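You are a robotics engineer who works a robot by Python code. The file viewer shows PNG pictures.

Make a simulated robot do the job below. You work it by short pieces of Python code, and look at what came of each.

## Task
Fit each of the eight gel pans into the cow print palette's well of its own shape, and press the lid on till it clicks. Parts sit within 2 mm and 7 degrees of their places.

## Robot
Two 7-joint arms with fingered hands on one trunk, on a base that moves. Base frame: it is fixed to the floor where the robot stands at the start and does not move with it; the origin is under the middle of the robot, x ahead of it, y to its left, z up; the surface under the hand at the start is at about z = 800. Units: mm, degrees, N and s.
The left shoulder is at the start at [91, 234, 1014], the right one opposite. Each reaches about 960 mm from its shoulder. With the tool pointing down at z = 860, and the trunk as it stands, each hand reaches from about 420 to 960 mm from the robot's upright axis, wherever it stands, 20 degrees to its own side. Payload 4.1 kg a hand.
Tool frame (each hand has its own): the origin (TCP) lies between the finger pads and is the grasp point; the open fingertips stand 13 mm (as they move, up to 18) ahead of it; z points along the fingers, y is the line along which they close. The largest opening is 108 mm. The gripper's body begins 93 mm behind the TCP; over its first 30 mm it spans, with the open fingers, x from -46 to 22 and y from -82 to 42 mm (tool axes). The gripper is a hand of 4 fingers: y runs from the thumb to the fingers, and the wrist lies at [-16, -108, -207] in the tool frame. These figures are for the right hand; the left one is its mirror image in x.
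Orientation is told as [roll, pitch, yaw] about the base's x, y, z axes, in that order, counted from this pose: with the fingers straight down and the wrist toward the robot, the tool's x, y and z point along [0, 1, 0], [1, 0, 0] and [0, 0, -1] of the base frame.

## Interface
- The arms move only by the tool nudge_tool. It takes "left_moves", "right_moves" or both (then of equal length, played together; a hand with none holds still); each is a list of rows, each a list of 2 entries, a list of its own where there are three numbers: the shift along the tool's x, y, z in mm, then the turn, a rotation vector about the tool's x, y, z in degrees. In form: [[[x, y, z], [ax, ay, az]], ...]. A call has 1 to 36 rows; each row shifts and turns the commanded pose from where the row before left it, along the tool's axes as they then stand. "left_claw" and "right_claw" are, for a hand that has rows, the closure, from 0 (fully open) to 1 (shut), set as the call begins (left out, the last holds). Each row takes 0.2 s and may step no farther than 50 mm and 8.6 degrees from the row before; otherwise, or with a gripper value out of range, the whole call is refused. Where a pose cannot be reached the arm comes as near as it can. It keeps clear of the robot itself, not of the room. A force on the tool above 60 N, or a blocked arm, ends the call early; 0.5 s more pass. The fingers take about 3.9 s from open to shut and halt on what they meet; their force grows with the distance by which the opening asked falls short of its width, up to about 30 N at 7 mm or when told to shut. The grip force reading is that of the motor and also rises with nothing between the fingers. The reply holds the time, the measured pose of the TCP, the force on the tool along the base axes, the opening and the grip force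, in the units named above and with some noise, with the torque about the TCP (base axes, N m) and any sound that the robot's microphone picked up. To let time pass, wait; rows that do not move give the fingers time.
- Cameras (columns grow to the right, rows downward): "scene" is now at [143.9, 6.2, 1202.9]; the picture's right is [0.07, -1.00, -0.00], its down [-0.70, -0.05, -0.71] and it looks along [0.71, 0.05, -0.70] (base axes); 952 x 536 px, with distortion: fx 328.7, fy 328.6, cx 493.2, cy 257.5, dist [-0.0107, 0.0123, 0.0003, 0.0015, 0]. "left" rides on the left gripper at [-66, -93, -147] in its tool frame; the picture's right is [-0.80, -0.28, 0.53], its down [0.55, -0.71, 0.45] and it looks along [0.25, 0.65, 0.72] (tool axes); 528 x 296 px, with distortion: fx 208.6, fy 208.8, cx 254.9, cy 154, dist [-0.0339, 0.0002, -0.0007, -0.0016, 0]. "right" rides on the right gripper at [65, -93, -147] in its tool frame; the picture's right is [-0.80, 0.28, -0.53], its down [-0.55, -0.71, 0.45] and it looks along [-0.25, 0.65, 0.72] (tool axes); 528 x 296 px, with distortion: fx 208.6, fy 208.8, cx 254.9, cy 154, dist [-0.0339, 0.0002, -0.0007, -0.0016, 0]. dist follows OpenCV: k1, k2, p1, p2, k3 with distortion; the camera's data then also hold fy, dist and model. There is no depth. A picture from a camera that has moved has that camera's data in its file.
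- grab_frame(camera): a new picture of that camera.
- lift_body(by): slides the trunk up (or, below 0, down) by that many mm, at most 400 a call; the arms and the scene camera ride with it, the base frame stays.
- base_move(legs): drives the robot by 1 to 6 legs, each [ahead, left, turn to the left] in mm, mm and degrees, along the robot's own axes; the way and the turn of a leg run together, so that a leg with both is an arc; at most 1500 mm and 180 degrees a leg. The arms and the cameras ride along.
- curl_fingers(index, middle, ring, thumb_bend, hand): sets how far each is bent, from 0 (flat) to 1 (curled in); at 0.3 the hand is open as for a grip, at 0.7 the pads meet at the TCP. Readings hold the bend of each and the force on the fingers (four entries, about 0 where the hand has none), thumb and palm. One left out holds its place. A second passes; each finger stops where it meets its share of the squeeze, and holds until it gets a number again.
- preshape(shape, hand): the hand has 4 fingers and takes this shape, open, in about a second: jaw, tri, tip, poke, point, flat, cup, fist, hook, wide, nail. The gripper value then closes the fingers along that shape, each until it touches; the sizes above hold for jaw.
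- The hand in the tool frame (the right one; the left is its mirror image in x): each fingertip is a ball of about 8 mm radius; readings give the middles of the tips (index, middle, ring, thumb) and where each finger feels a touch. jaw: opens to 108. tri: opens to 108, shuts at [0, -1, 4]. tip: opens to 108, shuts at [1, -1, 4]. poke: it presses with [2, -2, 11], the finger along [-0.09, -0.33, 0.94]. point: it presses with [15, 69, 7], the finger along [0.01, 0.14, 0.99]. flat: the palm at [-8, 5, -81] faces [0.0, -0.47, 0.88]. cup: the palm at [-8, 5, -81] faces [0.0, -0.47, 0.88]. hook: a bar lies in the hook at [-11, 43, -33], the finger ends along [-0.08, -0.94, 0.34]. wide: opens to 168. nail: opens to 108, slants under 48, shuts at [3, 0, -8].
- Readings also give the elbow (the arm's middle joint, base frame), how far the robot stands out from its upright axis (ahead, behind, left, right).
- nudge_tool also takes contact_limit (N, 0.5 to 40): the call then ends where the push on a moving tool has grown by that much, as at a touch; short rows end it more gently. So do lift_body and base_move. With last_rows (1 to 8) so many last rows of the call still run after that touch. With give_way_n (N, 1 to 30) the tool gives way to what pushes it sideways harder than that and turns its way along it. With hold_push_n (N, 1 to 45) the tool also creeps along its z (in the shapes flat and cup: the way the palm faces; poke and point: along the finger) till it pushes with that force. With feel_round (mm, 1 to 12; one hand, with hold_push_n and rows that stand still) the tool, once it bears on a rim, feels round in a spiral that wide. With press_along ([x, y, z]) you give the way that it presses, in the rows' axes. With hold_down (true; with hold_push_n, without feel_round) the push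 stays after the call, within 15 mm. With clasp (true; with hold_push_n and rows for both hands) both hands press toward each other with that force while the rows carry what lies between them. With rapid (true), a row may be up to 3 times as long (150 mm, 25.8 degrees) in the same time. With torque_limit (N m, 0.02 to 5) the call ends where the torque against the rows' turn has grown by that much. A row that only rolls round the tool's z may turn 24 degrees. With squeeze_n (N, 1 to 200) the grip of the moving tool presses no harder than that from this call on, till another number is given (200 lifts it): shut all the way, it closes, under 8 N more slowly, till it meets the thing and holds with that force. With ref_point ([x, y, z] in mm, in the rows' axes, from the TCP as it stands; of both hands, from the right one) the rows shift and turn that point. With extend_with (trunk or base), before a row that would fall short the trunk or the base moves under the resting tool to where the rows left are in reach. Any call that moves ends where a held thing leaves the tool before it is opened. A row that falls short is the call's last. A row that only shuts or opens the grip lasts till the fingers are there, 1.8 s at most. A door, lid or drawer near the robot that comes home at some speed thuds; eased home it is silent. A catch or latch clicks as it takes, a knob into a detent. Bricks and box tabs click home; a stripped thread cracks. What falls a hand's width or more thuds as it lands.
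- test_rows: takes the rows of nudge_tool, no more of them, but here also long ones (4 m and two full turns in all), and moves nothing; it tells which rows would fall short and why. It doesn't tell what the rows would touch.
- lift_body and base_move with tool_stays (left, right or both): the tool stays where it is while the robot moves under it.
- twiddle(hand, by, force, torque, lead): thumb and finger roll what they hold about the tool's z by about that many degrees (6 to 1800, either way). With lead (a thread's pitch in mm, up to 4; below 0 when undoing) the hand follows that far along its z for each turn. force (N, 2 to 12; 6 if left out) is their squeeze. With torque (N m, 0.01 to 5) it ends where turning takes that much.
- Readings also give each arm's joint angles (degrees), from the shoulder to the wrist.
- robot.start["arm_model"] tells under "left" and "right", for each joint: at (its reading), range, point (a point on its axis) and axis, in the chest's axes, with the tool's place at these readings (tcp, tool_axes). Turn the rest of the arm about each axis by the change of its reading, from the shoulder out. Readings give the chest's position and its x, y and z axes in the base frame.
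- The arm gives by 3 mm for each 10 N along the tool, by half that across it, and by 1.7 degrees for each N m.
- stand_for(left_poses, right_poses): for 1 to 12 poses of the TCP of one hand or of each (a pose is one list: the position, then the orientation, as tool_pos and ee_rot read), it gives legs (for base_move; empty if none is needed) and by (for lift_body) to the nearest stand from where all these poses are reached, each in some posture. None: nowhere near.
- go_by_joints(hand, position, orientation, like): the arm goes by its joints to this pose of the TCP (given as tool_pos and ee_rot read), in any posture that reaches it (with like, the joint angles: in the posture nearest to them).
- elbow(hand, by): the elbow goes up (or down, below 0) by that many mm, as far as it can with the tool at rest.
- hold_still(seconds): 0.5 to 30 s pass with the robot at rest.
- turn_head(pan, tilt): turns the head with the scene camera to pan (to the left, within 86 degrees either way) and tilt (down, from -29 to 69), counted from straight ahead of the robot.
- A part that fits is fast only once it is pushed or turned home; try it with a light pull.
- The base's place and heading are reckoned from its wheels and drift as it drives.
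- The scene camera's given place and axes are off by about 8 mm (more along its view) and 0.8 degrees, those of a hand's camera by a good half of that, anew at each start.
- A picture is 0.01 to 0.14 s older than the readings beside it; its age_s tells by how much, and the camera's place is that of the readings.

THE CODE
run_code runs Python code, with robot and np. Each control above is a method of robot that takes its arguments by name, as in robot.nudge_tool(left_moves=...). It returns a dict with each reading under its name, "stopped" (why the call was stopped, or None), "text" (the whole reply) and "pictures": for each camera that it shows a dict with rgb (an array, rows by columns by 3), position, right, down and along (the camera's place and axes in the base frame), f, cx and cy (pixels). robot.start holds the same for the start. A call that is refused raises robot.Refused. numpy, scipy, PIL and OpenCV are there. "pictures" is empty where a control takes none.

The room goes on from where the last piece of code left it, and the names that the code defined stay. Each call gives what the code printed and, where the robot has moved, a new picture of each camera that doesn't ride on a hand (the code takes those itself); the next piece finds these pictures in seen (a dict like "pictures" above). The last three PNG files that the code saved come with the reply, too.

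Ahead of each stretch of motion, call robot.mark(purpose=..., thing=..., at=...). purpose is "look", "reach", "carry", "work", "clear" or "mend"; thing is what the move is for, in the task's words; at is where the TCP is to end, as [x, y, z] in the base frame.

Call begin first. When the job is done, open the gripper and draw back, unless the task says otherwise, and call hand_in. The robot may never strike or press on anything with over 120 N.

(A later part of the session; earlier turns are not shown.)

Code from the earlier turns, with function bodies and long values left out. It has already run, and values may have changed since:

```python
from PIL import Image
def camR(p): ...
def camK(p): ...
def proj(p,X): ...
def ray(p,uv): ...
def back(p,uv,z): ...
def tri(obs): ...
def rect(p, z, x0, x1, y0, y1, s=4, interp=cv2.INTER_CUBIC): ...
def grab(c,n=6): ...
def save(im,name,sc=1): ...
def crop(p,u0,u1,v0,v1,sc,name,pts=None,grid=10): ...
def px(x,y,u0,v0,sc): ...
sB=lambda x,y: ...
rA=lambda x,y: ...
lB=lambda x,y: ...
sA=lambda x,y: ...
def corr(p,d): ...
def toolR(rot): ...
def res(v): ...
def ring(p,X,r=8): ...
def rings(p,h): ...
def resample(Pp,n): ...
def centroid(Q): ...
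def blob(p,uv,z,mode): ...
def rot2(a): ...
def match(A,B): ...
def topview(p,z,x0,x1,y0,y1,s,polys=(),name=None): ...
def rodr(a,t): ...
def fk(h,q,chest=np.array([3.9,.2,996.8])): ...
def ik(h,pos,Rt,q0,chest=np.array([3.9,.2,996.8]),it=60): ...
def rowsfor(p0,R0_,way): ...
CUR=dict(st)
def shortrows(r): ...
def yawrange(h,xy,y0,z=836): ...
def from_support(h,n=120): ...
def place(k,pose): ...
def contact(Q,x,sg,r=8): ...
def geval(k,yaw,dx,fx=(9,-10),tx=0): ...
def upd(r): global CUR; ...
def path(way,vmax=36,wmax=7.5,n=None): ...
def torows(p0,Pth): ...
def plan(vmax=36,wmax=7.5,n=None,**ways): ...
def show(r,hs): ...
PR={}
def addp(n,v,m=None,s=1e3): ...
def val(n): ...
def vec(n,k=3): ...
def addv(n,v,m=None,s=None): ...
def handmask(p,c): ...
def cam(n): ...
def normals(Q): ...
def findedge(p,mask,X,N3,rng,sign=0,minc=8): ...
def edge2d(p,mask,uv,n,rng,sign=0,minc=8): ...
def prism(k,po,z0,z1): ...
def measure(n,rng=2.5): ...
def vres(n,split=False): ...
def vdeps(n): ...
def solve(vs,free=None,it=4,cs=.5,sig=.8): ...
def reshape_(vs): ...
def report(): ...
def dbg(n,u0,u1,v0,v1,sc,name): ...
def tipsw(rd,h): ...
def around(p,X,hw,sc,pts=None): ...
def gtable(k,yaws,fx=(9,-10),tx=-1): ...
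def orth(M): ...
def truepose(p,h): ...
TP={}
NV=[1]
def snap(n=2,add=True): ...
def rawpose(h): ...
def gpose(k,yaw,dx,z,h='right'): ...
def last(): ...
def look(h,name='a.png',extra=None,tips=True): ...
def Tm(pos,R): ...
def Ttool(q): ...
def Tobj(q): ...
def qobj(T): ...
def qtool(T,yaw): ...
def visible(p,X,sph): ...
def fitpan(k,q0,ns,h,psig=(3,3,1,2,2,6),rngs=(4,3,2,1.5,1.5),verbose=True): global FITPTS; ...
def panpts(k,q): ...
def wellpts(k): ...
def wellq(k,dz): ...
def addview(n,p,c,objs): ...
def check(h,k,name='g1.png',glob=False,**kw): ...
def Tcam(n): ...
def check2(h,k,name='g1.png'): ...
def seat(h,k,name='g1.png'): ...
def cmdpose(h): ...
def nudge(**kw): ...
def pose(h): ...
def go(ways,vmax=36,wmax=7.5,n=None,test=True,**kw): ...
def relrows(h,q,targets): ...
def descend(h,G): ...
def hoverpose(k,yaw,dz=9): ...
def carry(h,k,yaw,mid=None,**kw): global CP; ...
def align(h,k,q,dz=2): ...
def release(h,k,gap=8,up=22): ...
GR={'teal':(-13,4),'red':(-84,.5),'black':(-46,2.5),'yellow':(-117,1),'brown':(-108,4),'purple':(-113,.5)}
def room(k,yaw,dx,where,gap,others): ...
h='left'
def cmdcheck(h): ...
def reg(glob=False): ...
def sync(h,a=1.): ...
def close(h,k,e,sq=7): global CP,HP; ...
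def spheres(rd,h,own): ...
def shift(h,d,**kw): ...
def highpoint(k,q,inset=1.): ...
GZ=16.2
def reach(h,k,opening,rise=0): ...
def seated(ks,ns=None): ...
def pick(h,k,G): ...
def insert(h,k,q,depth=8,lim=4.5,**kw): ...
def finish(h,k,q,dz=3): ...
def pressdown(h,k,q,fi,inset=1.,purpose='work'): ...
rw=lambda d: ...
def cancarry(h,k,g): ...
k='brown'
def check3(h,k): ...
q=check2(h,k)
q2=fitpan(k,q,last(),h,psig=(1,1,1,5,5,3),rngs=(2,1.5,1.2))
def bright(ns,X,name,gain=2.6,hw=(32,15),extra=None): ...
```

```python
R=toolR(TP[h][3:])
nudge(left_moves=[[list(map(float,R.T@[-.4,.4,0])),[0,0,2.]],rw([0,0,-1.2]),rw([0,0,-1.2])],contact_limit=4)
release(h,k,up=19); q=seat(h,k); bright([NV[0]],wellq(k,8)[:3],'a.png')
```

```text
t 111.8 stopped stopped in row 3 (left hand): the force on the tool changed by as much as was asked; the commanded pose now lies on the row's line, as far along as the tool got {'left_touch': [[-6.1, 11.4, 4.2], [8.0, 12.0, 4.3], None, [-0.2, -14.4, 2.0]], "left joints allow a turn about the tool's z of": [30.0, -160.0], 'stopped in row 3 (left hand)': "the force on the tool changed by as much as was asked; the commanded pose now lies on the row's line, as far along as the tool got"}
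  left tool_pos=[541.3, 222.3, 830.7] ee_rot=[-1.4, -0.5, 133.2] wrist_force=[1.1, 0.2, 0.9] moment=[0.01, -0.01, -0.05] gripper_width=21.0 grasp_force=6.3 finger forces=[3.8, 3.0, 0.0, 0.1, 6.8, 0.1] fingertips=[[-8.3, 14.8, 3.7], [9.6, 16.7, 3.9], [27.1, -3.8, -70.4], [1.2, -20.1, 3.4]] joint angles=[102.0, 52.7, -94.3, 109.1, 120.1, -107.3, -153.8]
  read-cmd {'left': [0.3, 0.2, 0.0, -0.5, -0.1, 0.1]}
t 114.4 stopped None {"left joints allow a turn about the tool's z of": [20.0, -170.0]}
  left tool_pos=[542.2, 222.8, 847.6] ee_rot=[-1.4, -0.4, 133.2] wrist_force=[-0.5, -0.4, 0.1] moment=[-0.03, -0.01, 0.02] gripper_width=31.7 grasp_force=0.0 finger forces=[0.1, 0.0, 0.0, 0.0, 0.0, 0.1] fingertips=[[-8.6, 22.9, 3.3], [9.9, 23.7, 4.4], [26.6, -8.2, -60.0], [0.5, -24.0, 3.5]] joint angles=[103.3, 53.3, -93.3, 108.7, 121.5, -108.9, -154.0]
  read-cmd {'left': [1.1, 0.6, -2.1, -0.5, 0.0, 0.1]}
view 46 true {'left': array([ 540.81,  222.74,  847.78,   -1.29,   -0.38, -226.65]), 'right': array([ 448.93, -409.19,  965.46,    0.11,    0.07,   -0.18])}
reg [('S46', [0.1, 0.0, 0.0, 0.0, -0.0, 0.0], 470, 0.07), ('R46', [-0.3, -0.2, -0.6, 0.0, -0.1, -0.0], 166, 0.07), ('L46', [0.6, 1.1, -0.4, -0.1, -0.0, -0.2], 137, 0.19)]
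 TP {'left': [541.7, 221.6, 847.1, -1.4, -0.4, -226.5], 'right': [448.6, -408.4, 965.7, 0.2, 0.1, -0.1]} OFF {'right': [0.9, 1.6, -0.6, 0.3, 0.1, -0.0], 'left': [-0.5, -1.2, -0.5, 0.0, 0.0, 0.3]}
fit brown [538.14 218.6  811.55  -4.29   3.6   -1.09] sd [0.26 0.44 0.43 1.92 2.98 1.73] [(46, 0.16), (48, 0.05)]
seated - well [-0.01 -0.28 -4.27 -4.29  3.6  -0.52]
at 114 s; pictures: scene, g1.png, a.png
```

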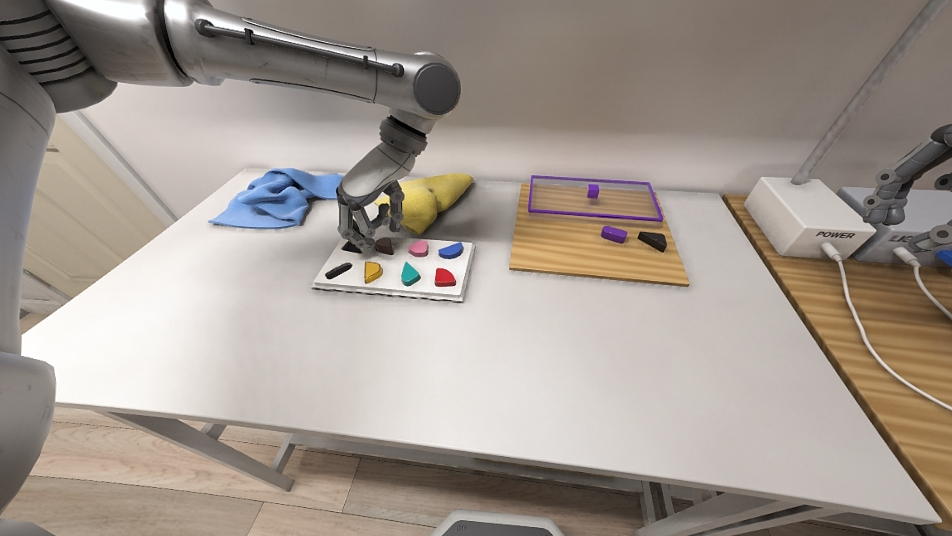

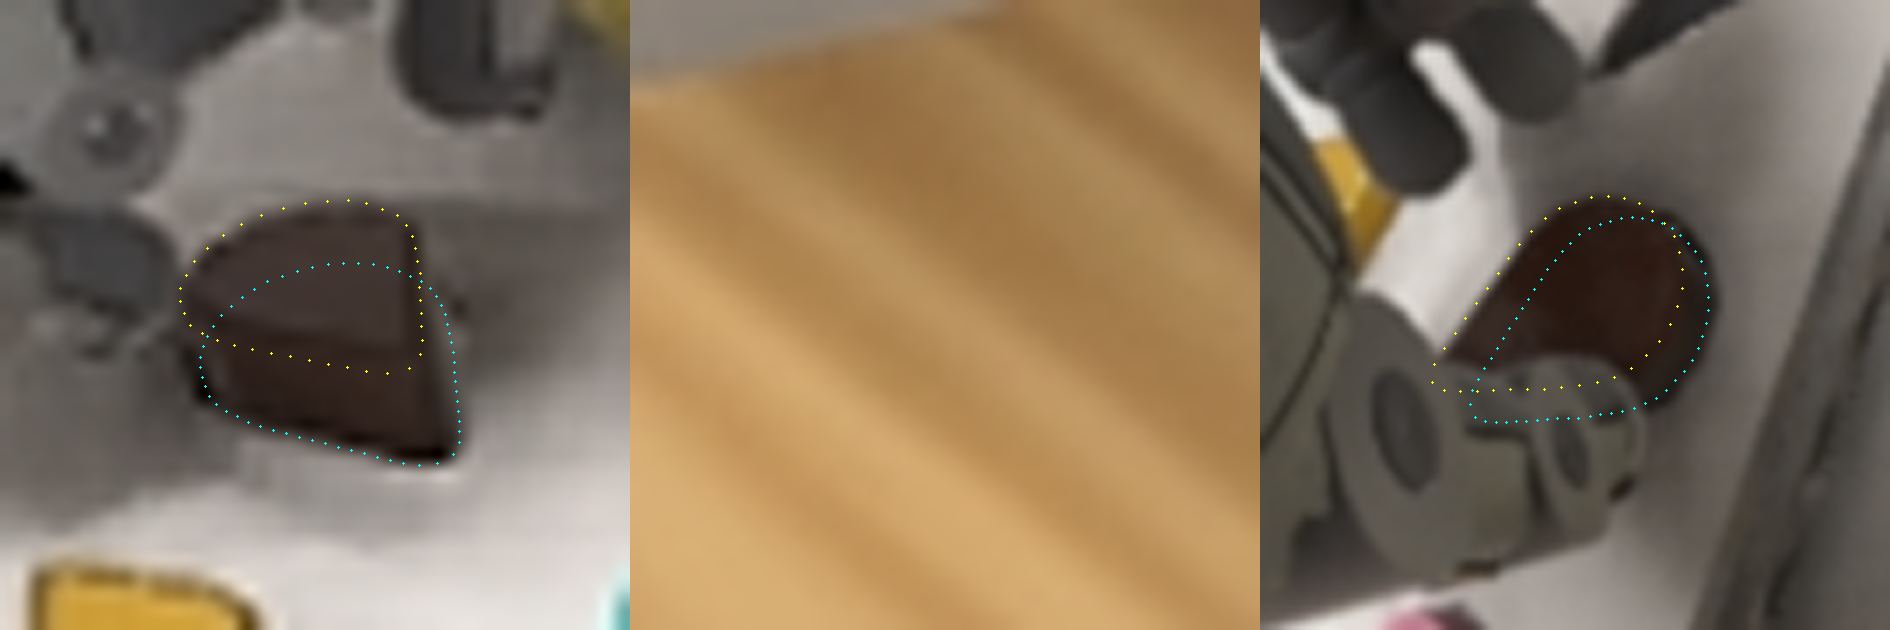

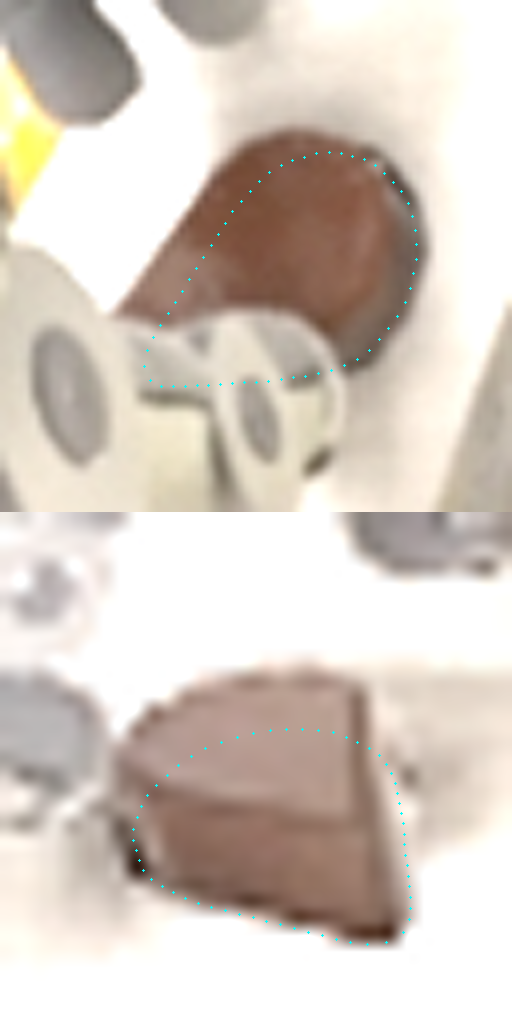

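```python
q=wellq(k,-3.6)+[0,-.2,0,-5.8,5.2,0]
q=pressdown(h,k,q,1,6); bright([NV[0]],wellq(k,8)[:3],'a.png')
```

```text
[528.81591911 208.40197738 830.78781484] [ 552.28060061  197.949873    846.67213191   -0.85078492   -0.39186556 -226.51847082]
t 115.8 stopped None {"left joints allow a turn about the tool's z of": [30.0, -170.0]}
  left tool_pos=[552.2, 200.0, 844.9] ee_rot=[-1.4, -0.5, 133.2] wrist_force=[-0.7, -0.4, 0.1] moment=[0.04, 0.01, 0.0] gripper_width=31.7 grasp_force=0.0 finger forces=[0.0, 0.0, 0.0, 0.1, 0.0, 0.0] fingertips=[[-8.6, 22.9, 3.3], [9.9, 23.7, 4.4], [26.6, -8.2, -60.0], [0.5, -24.0, 3.5]] joint angles=[106.0, 49.1, -96.6, 105.1, 123.2, -106.7, -155.1]
  read-cmd {'left': [-0.5, 0.9, -2.2, -0.5, -0.1, 0.1]}
t 118.2 stopped stopped in row 9 (left hand): the force on the tool changed by as much as was asked; the commanded pose now lies on the row's line, as far along as the tool got {'left_touch': [None, [13.4, 19.7, 11.6], None, None], "left joints allow a turn about the tool's z of": [30.0, -170.0], 'stopped in row 9 (left hand)': "the force on the tool changed by as much as was asked; the commanded pose now lies on the row's line, as far along as the tool got"}
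  left tool_pos=[550.5, 198.1, 835.8] ee_rot=[-1.4, -0.5, 133.2] wrist_force=[0.8, 1.0, 2.6] moment=[0.05, 0.04, 0.0] gripper_width=32.1 grasp_force=0.0 finger forces=[0.2, 2.4, 0.1, 0.1, 0.1, 0.1] fingertips=[[-8.6, 22.9, 3.3], [8.7, 21.7, 3.8], [26.6, -8.2, -60.0], [0.5, -24.0, 3.5]] joint angles=[104.9, 48.7, -96.6, 105.3, 122.4, -106.1, -154.6]
  read-cmd {'left': [-1.8, -0.5, 0.0, -0.5, -0.1, 0.1]}
view 47 true {'left': array([ 551.48,  197.73,  834.25,   -1.34,   -0.46, -226.68]), 'right': array([ 448.94, -409.18,  965.46,    0.12,    0.06,   -0.17])}
reg [('S47', [0.1, 0.0, 0.1, 0.0, -0.0, 0.0], 481, 0.06), ('R47', [-0.4, -0.3, -0.4, 0.0, -0.1, -0.0], 163, 0.07), ('L47', [-1.0, -0.9, -0.8, 0.0, -0.1, -0.2], 153, 0.2)]
 TP {'left': [550.8, 197.9, 835.9, -1.4, -0.6, -226.5], 'right': [448.7, -408.4, 965.5, 0.2, 0.1, -0.1]} OFF {'right': [1.0, 1.6, -0.8, 0.3, 0.1, -0.0], 'left': [0.3, -0.2, 0.1, 0.0, -0.1, 0.3]}
fit brown [537.29 219.34 807.61  -2.45  -2.2    0.3 ] sd [0.73 0.71 1.01 2.86 3.02 2.94] [(14, 0.25), (16, 0.07)]
seated - well [-0.86  0.45 -8.21 -2.45 -2.2   0.87]
at 118 s; pictures: scene, g1.png, a.png
```

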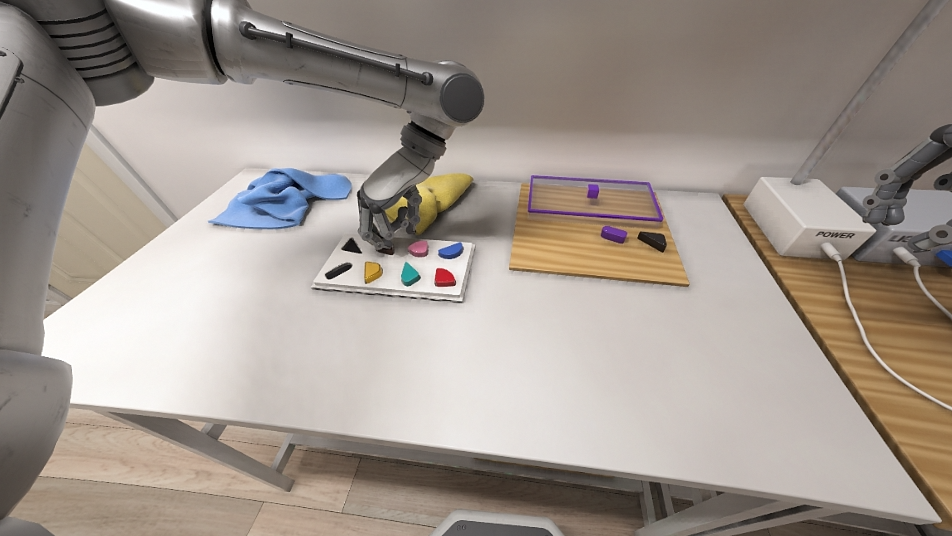

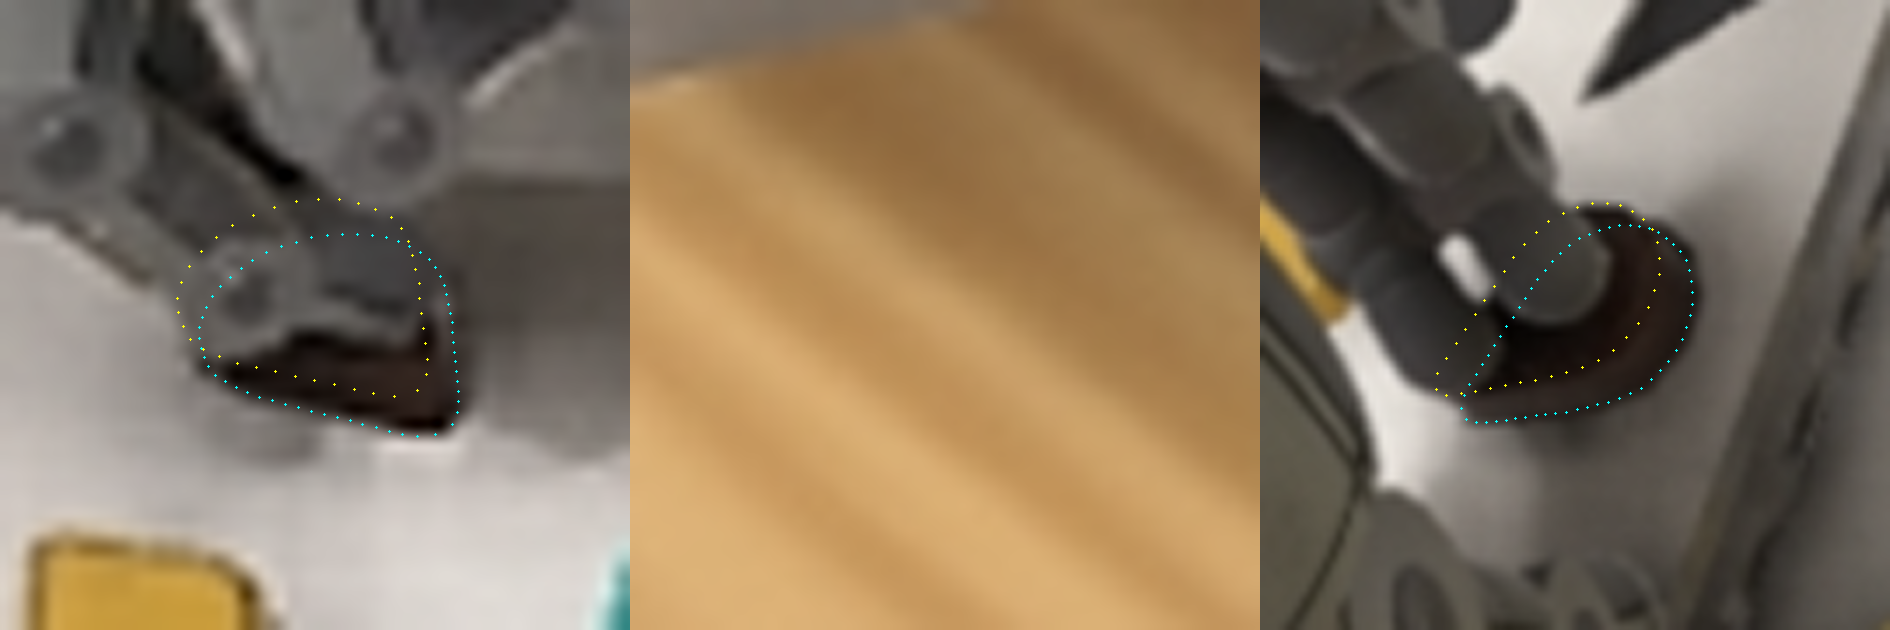

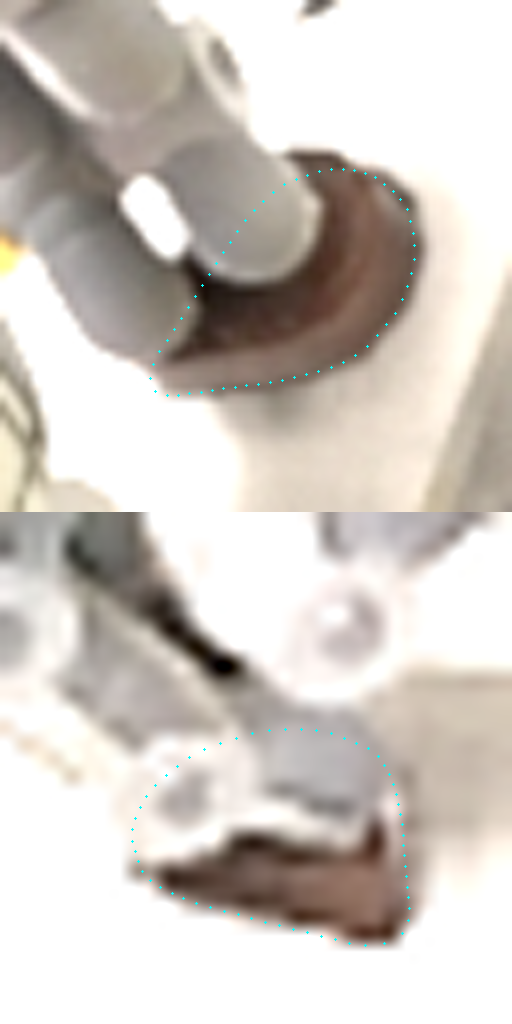

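```python
_reach=reach
def reach(h,k,opening,rise=0):
    G=gpose(k,GR[k][0],GR[k][1]+.3,val('zb')+GZ,h); sync(h); c=pose(h); d=G-c; d[2]=0; up=np.array([0,0,1,0,0,0.])
    way=([c+rise*up] if rise else [])+[c+d*.12+(26+rise)*up,G-d*.1+52*up,G+37*up,G+27*up]
    pl=plan(**{h:way}); t=robot.test_rows(**pl)['text']
    if 'fall short' in t: print(t); raise RuntimeError('short')
    robot.mark(purpose='reach',thing=k+' gel pan',at=list(G[:3]))
    nudge(**pl,**{h+'_claw':1-opening/108}); snap(); reg(True); sync(h,.3)
    return gpose(k,GR[k][0],GR[k][1]+.3,val('zb')+GZ,h)
def pick(h,k,G,sq=7):
    e,r=descend(h,G)
    if np.abs(e[:3]).max()<3.5 and not r['stopped'] and not r.get(h+'_touch'): return close(h,k,e,sq)
    look(h,'g1.png')
k='black'; G=reach(h,k,33,rise=22); seated(['yellow','brown'])
if cancarry(h,k,G): q=pick(h,k,G,7.9)
```

```text
left hand would fall short: row 25 (row 25: the arm would meet the robot's body; short by 5.0 mm and 2.0 degrees; another posture of the arm reaches the last pose; with extend_with the robot looks for a place from which the rows are in reach)
left fingertips at the last pose, as now bent (base frame): [[591.0, -265.0, 848.0], [603.0, -252.0, 848.0], [595.0, -218.0, 912.0], [566.0, -224.0, 849.0]]
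Traceback (most recent call last):
  File "code52", line 15, in <module>
    k='black'; G=reach(h,k,33,rise=22); seated(['yellow','brown'])
                 ~~~~~^^^^^^^^^^^^^^^^
  File "code52", line 7, in reach
    if 'fall short' in t: print(t); raise RuntimeError('short')
                                    ^^^^^^^^^^^^^^^^^^^^^^^^^^^
RuntimeError: short
at 118 s; pictures: scene
```

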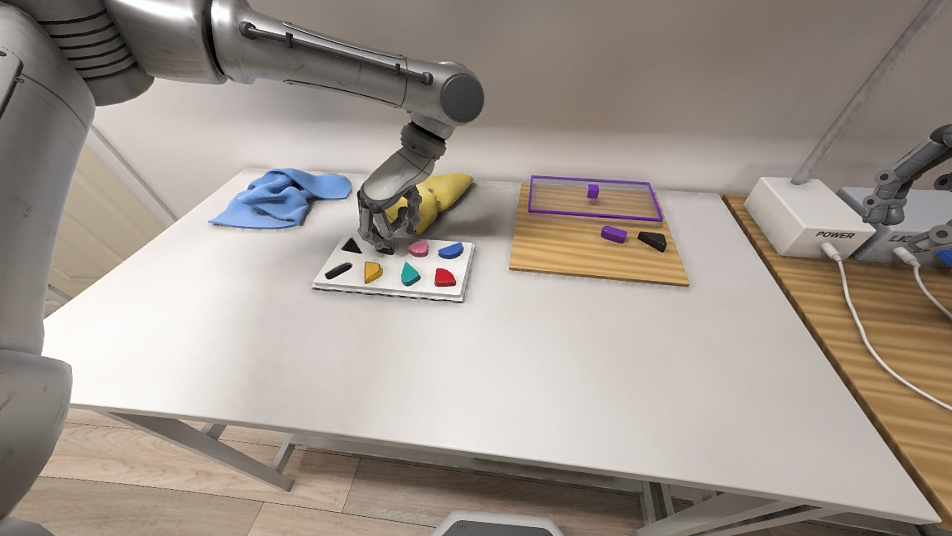

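```python
G=gpose(k,GR[k][0],GR[k][1]+.3,val('zb')+GZ,h); c=pose(h); d=G-c; d[2]=0; up=np.array([0,0,1,0,0,0.])
print(CUR['left_elbow'])
def mk(fy,bx,zz):
    m=c+d*.5; m[5]=c[5]+d[5]*fy; m[0]+=bx; m[2]=zz
    return [c+22*up,c+d*.12+42*up,m,G-d*.06+46*up,G+35*up,G+27*up]
for fy,bx,zz in[(.5,0,878),(.7,0,878),(.85,0,878),(.3,0,878),(.7,40,878),(.5,40,878)]:
    way=mk(fy,bx,zz); pl=plan(**{h:way}); n=len(pl['left_moves']); rows=pl['left_moves']+[[[0,0,30],[0,0,0]]]
    if len(rows)<=36: print(fy,bx,n,robot.test_rows(left_moves=rows)['text'].split('\n')[0])
```

```text
[420.4, 370.6, 1155.6]
0.5 0 27 left hand would fall short: row 24 (row 24: the arm would meet the robot's body; short by 5.0 mm and 2.0 degrees; another posture of the arm reaches the last pose; with extend_with the robot looks for a place from which the rows are in reach)
0.7 0 28 left hand would fall short: row 25 (row 25: the arm would meet the robot's body; short by 6.0 mm and 2.0 degrees; another posture of the arm reaches the last pose; with extend_with the robot looks for a place from which the rows are in reach)
0.85 0 31 left hand would fall short: row 28 (row 28: the arm would meet the robot's body; short by 10.0 mm and 1.0 degrees; another posture of the arm reaches the last pose; with extend_with the robot looks for a place from which the rows are in reach)
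0.3 0 28 left hand would fall short: row 25 (row 25: the arm would meet the robot's body; short by 4.0 mm and 2.0 degrees; another posture of the arm reaches the last pose; with extend_with the robot looks for a place from which the rows are in reach)
0.7 40 28 left hand would fall short: row 25 (row 25: the arm would meet the robot's body; short by 6.0 mm and 2.0 degrees; another posture of the arm reaches the last pose; with extend_with the robot looks for a place from which the rows are in reach)
0.5 40 27 left hand would fall short: row 24 (row 24: the arm would meet the robot's body; short by 5.0 mm and 2.0 degrees; another posture of the arm reaches the last pose; with extend_with the robot looks for a place from which the rows are in reach)
at 118 s; pictures: scene
```

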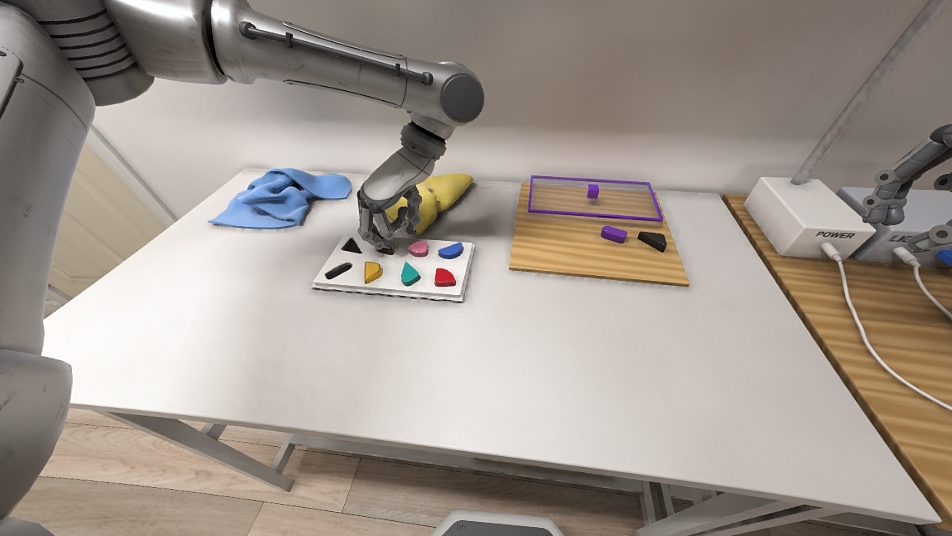

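```python
def mk2(a,z1,yl):
    m=c+d*.5; m[2]=870; e=G-d*a+z1*up; e[5]=G[5]-d[5]*yl
    return [c+22*up,c+d*.12+36*up,m,e,G+27*up]
ok=None
for a,z1,yl,n in[(.08,34,.08,None),(.08,34,.2,None),(.08,34,.08,32),(.03,32,.2,32)]:
    way=mk2(a,z1,yl); pl=plan(n=n,**{h:way}); rows=pl['left_moves']+[[[0,0,10],[0,0,0]]]*3
    t=robot.test_rows(left_moves=rows)['text'].split('\n')[0]; print(a,z1,yl,len(rows),t)
    if ok is None and 'fall short' not in t: ok=pl
```

```text
0.08 34 0.08 30 left hand would fall short: row 24 (row 24: the arm would meet the robot's body; short by 4.0 mm and 1.0 degrees; another posture of the arm reaches the last pose; with extend_with the robot looks for a place from which the rows are in reach)
0.08 34 0.2 30 left hand would fall short: row 24 (row 24: the arm would meet the robot's body; short by 7.0 mm and 5.0 degrees; another posture of the arm reaches the last pose; with extend_with the robot looks for a place from which the rows are in reach)
0.08 34 0.08 35 left hand would fall short: row 29 (row 29: the arm would meet the robot's body; short by 10.0 mm and 4.0 degrees; another posture of the arm reaches the last pose; with extend_with the robot looks for a place from which the rows are in reach)
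0.03 32 0.2 35 every row is in reach
at 118 s; pictures: scene
```

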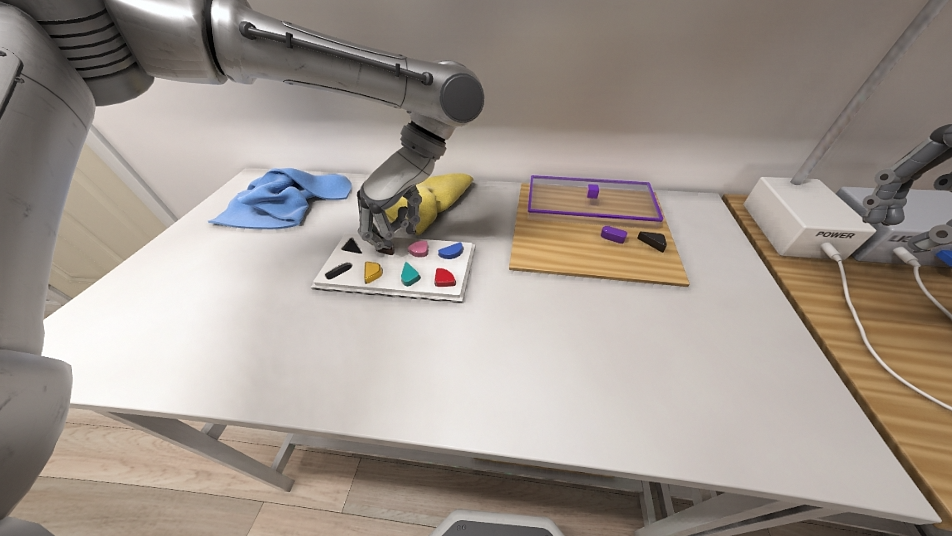

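```python
robot.mark(purpose='reach',thing='black gel pan',at=list(G[:3]))
r=nudge(**ok,left_claw=1-33/108); snap(); reg(True); sync(h,.4); print(CUR['left_elbow'])
G=gpose(k,GR[k][0],GR[k][1]+.3,val('zb')+GZ,h); seated(['yellow','brown']); print(G,cancarry(h,k,G)); look(h,'g1.png')
```

```text
t 126.0 stopped None {"left joints allow a turn about the tool's z of": [90.0, -70.0]}
  left tool_pos=[581.8, -241.7, 852.5] ee_rot=[0.4, -0.1, -48.1] wrist_force=[0.0, 0.0, -0.4] moment=[0.03, 0.01, -0.01] gripper_width=34.6 grasp_force=0.1 finger forces=[0.1, 0.1, 0.1, 0.0, 0.1, 0.0] fingertips=[[-9.0, 24.3, 4.1], [9.0, 24.2, 3.5], [26.6, -8.2, -60.0], [2.0, -25.2, 2.7]] joint angles=[110.2, 19.9, -94.5, 97.2, 71.4, -45.5, 66.4]
  read-cmd {'left': [1.6, 0.8, -1.7, 0.4, 0.0, -1.8]}
view 48 true {'left': array([ 581.74, -241.83,  852.14,    0.35,   -0.08,  -48.11]), 'right': array([ 448.95, -409.28,  965.47,    0.11,    0.06,   -0.17])}
reg [('S48', [-0.1, -0.0, 0.1, 0.0, -0.0, -0.0], 447, 0.06), ('R48', [-0.5, -0.2, -0.5, 0.0, -0.1, -0.0], 85, 0.05), ('L48', [-1.3, 0.9, 0.4, -0.0, -0.0, 0.1], 108, 0.09)]
 TP {'left': [583.0, -240.6, 852.2, 0.4, -0.0, -48.1], 'right': [448.7, -408.5, 965.6, 0.2, 0.1, -0.1]} OFF {'right': [1.0, 1.5, -0.7, 0.3, 0.1, -0.0], 'left': [1.2, 1.1, -0.3, 0.0, 0.1, -0.0]}
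[454.1, 179.3, 1143.9]
seated yellow [ 0.09 -0.14 -4.94 -0.32  2.72  0.64] {'S48': 75, 'R48': 0, 'L48': 0}
seated brown [ 0.12 -0.24 -6.12  0.66 -1.   -0.4 ] {'S48': 52, 'R48': 0, 'L48': 0}
[ 539.  282.  832.    0.    0. -230.] every row is in reach
[ 582.74043046 -242.67714495  826.65300185    0.            0.          -46.        ] True
at 126 s; pictures: scene, g1.png
```

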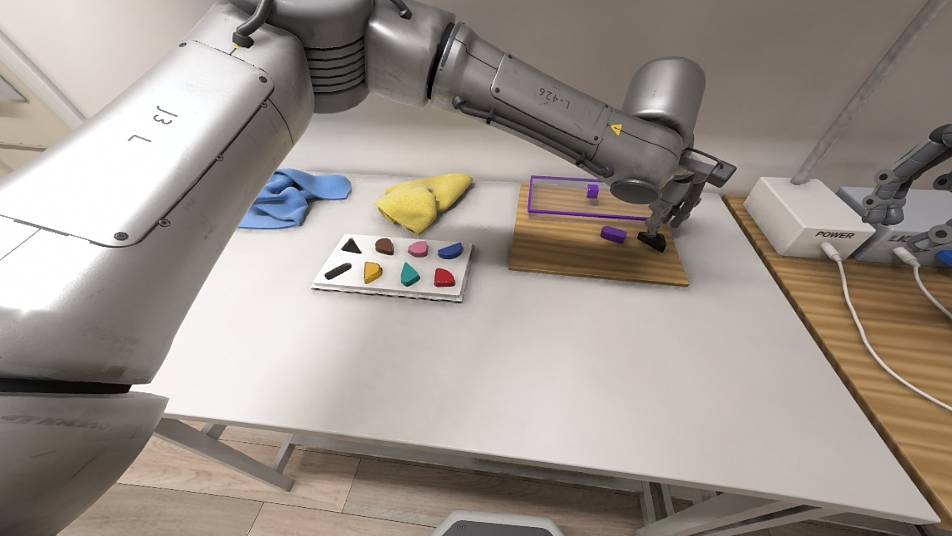

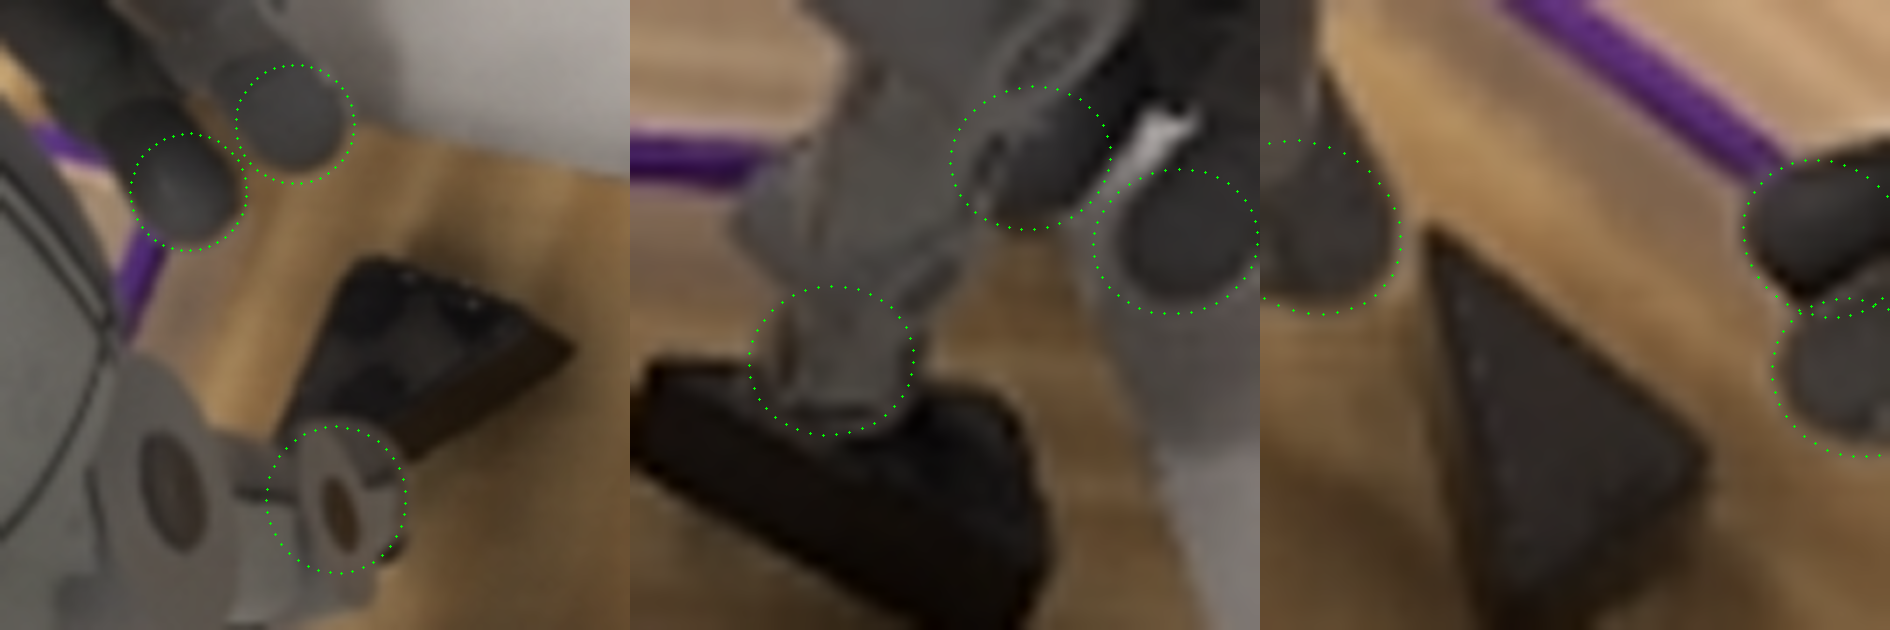

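```python
q=pick(h,k,G,7.9)
```

```text
t 127.3 stopped None {"left joints allow a turn about the tool's z of": [90.0, -70.0]}
  left tool_pos=[582.1, -243.4, 827.4] ee_rot=[0.5, 0.1, -47.7] wrist_force=[-1.0, 1.0, 0.4] moment=[0.02, -0.01, 0.01] gripper_width=34.6 grasp_force=0.0 finger forces=[0.1, 0.0, 0.0, 0.0, 0.0, 0.1] fingertips=[[-9.0, 24.3, 4.1], [9.0, 24.2, 3.5], [26.6, -8.2, -60.0], [2.0, -25.2, 2.7]] joint angles=[107.9, 18.6, -95.6, 96.9, 67.7, -45.4, 68.7]
  read-cmd {'left': [0.6, 0.4, 0.4, 0.5, 0.2, -1.7]}
view 49 true {'left': array([ 582.51, -242.9 ,  826.31,    0.42,    0.04,  -47.72]), 'right': array([ 449.04, -409.28,  965.36,    0.11,    0.07,   -0.17])}
reg [('S49', [-0.0, -0.0, 0.0, 0.0, -0.0, 0.0], 411, 0.07), ('R49', [-0.5, -0.2, -0.4, 0.0, -0.1, 0.0], 45, 0.07), ('L49', [-0.4, -0.0, -0.8, -0.0, -0.1, 0.0], 86, 0.12)]
 TP {'left': [582.5, -242.4, 827.3, 0.5, 0.0, -47.7], 'right': [448.7, -408.5, 965.4, 0.2, 0.1, -0.1]} OFF {'right': [0.9, 1.5, -0.8, 0.3, 0.1, -0.0], 'left': [0.4, 1.0, -0.1, -0.0, -0.1, 0.0]}
grasp err [ 0.23 -0.25 -0.6  -0.48 -0.02  1.7 ]
t 130.4 stopped None {'left_mean force': [0.01, 0.02, 0.24], 'left_touch': [[-5.2, 9.2, 4.7], [5.8, 9.2, 3.6], None, [0.9, -12.0, 3.4]], 'right_mean force': [0.03, -0.13, -0.05], "left joints allow a turn about the tool's z of": [90.0, -70.0]}
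  left tool_pos=[582.0, -243.4, 827.8] ee_rot=[0.5, 0.1, -47.7] wrist_force=[-0.1, -0.8, 1.1] moment=[0.01, 0.03, 0.01] gripper_width=14.6 grasp_force=7.6 finger forces=[3.5, 4.0, 0.1, 0.0, 7.3, 0.1] fingertips=[[-9.7, 12.4, 4.1], [9.6, 14.1, 3.0], [26.7, -4.8, -70.4], [0.4, -17.4, 3.7]] joint angles=[107.9, 18.6, -95.5, 96.9, 67.7, -45.4, 68.6]
  read-cmd {'left': [0.5, 0.4, 0.8, 0.5, 0.2, -1.7]}
view 50 true {'left': array([ 582.44, -242.99,  826.65,    0.42,    0.03,  -47.76]), 'right': array([ 449.03, -409.2 ,  965.47,    0.11,    0.07,   -0.17])}
reg [('S50', [-0.0, -0.0, -0.0, 0.0, 0.0, 0.0], 390, 0.07), ('R50', [-0.0, 0.0, 0.0, -0.0, -0.0, -0.0], 5, 0.05), ('L50', [-0.1, 0.7, -0.3, -0.0, -0.0, 0.0], 58, 0.06)]
 TP {'left': [582.3, -242.1, 826.6, 0.5, 0.0, -47.7], 'right': [449.0, -409.2, 965.4, 0.1, 0.1, -0.2]} OFF {'right': [1.2, 0.8, -0.9, 0.2, 0.1, -0.1], 'left': [0.3, 1.3, -1.2, -0.0, -0.1, -0.0]}
fit black [ 582.31 -238.49  809.64   -0.7    -0.2  -177.28] sd [0.26 0.28 0.3  0.83 0.98 0.82] [(74, 0.09), (78, 0.14), (40, 0.47)]
moved by [-1.21  0.97 -0.81 -0.7  -0.2  -0.87]
at 130 s; pictures: scene, g1.png
```

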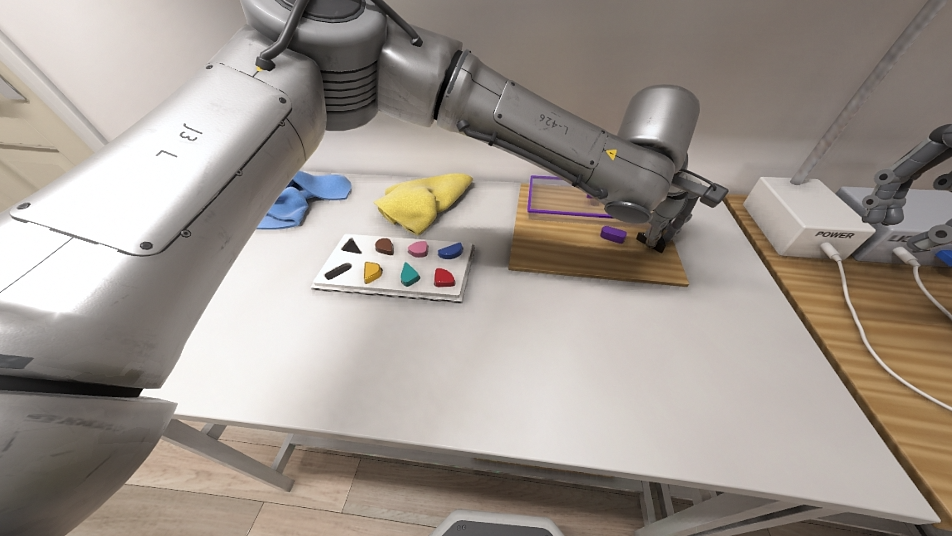

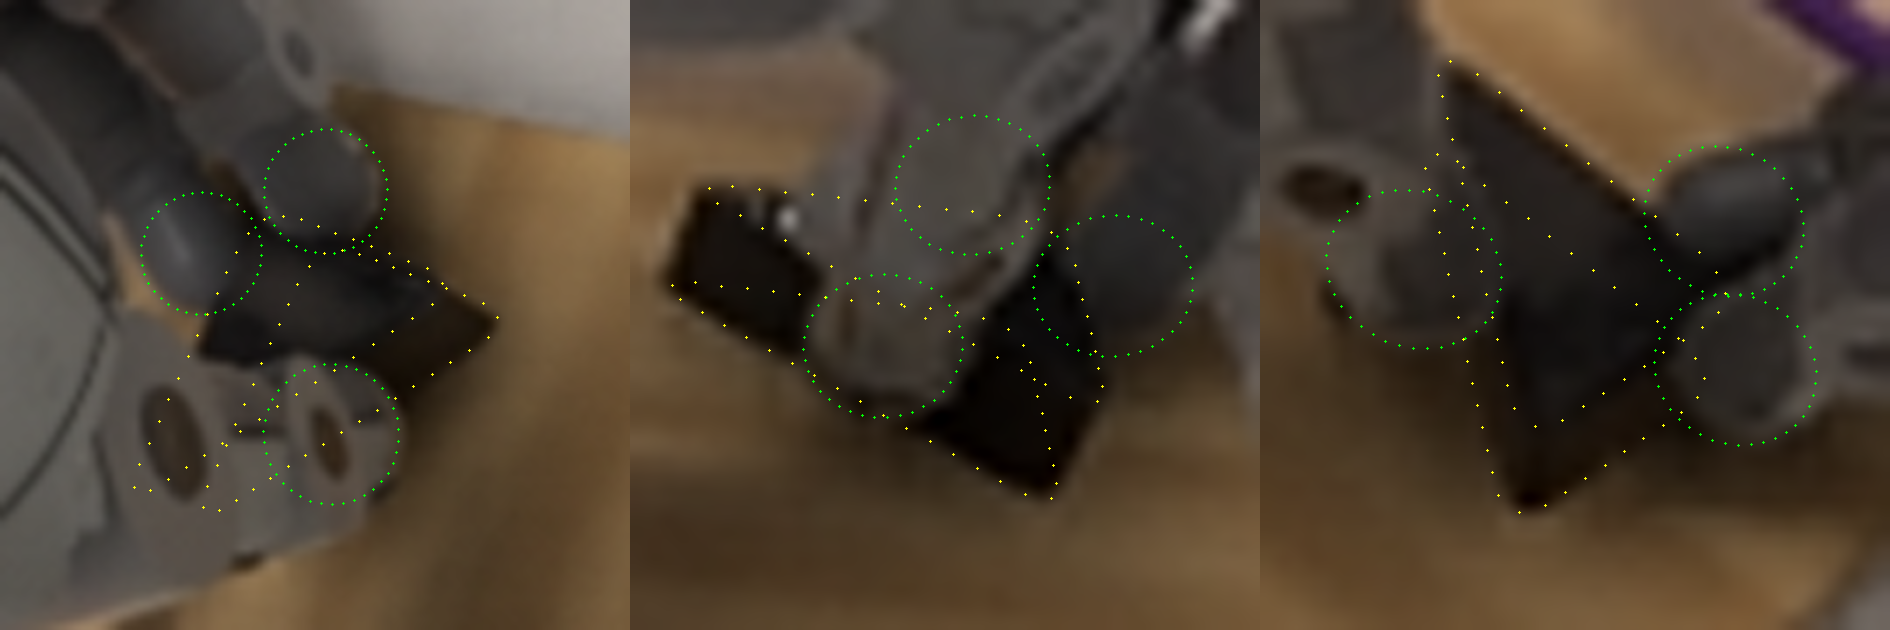

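```python
for i in range(6): PR[f'vR50_{i}'][0]=PR[f'vR49_{i}'][0]
q=fitpan(k,np.r_[vec('P'+k)[:2],val('zb'),0,0,vec('P'+k)[2]],last(),h,psig=(2,2,.3,1,1,5)); HP=np.linalg.inv(Ttool(TP[h]))@Tobj(q); CP0=np.linalg.inv(Tcam('L50'))@Tobj(q)
def hoverpose(k,yaw,dz=12): return qtool(Tobj(wellq(k,dz))@np.linalg.inv(HP),yaw)
q=carry(h,k,-230); bright([NV[0]],wellq(k,8)[:3],'a.png')
```

```text
fit black [ 581.59 -237.75  810.36    0.      0.07 -176.39] sd [0.22 0.25 0.23 0.71 0.83 0.72] [(74, 0.08), (76, 0.06), (43, 0.27)]
hover [ 537.5  283.1  844.     0.5   -0.  -232. ]
t 136.5 stopped None {'left_touch': [[-5.4, 9.9, 4.1], [4.8, 9.8, 3.8], None, [1.1, -12.3, 1.9]], "left joints allow a turn about the tool's z of": [10.0, -180.0]}
  left tool_pos=[553.2, 283.3, 846.1] ee_rot=[0.4, -0.2, 126.2] wrist_force=[-0.1, -0.6, 0.1] moment=[-0.01, 0.01, 0.01] gripper_width=15.1 grasp_force=8.4 finger forces=[4.2, 5.3, 0.1, 0.0, 6.7, 0.0] fingertips=[[-9.7, 12.4, 4.1], [9.7, 14.2, 3.7], [26.7, -4.8, -70.4], [0.4, -17.4, 3.7]] joint angles=[102.9, 59.8, -96.7, 110.6, 114.6, -109.0, -167.5]
  read-cmd {'left': [16.4, 1.5, 0.3, -0.1, -0.1, -1.8]}
view 51 true {'left': array([ 550.44,  283.64,  845.26,    0.5 ,   -0.18, -233.67]), 'right': array([ 449.2 , -409.06,  965.33,    0.12,    0.09,   -0.16])}
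reg [('S51', [0.1, 0.0, 0.0, 0.0, -0.0, 0.0], 365, 0.07), ('R51', [-0.4, -0.1, -0.2, -0.0, -0.1, -0.0], 102, 0.08), ('L51', [0.8, 0.1, -0.3, -0.0, 0.0, -0.0], 17, 0.04)]
 TP {'left': [551.4, 283.6, 844.9, 0.5, -0.2, -233.7], 'right': [449.0, -408.5, 965.2, 0.1, 0.1, -0.1]} OFF {'right': [1.0, 1.4, -1.0, 0.2, 0.1, -0.0], 'left': [-1.8, 0.3, -1.2, 0.1, 0.0, 0.1]}
fit black [551.49 278.54 828.18  -0.7    1.22  -2.42] sd [0.21 0.24 0.2  0.97 1.12 0.52] [(90, 0.1), (53, 0.15)]
pan - well [13.6  -0.12 12.47 -0.7   1.22 -1.76]
pred [13.7   0.53 12.97  0.14  0.06 -1.65]
at 137 s; pictures: scene, g1.png, a.png
```

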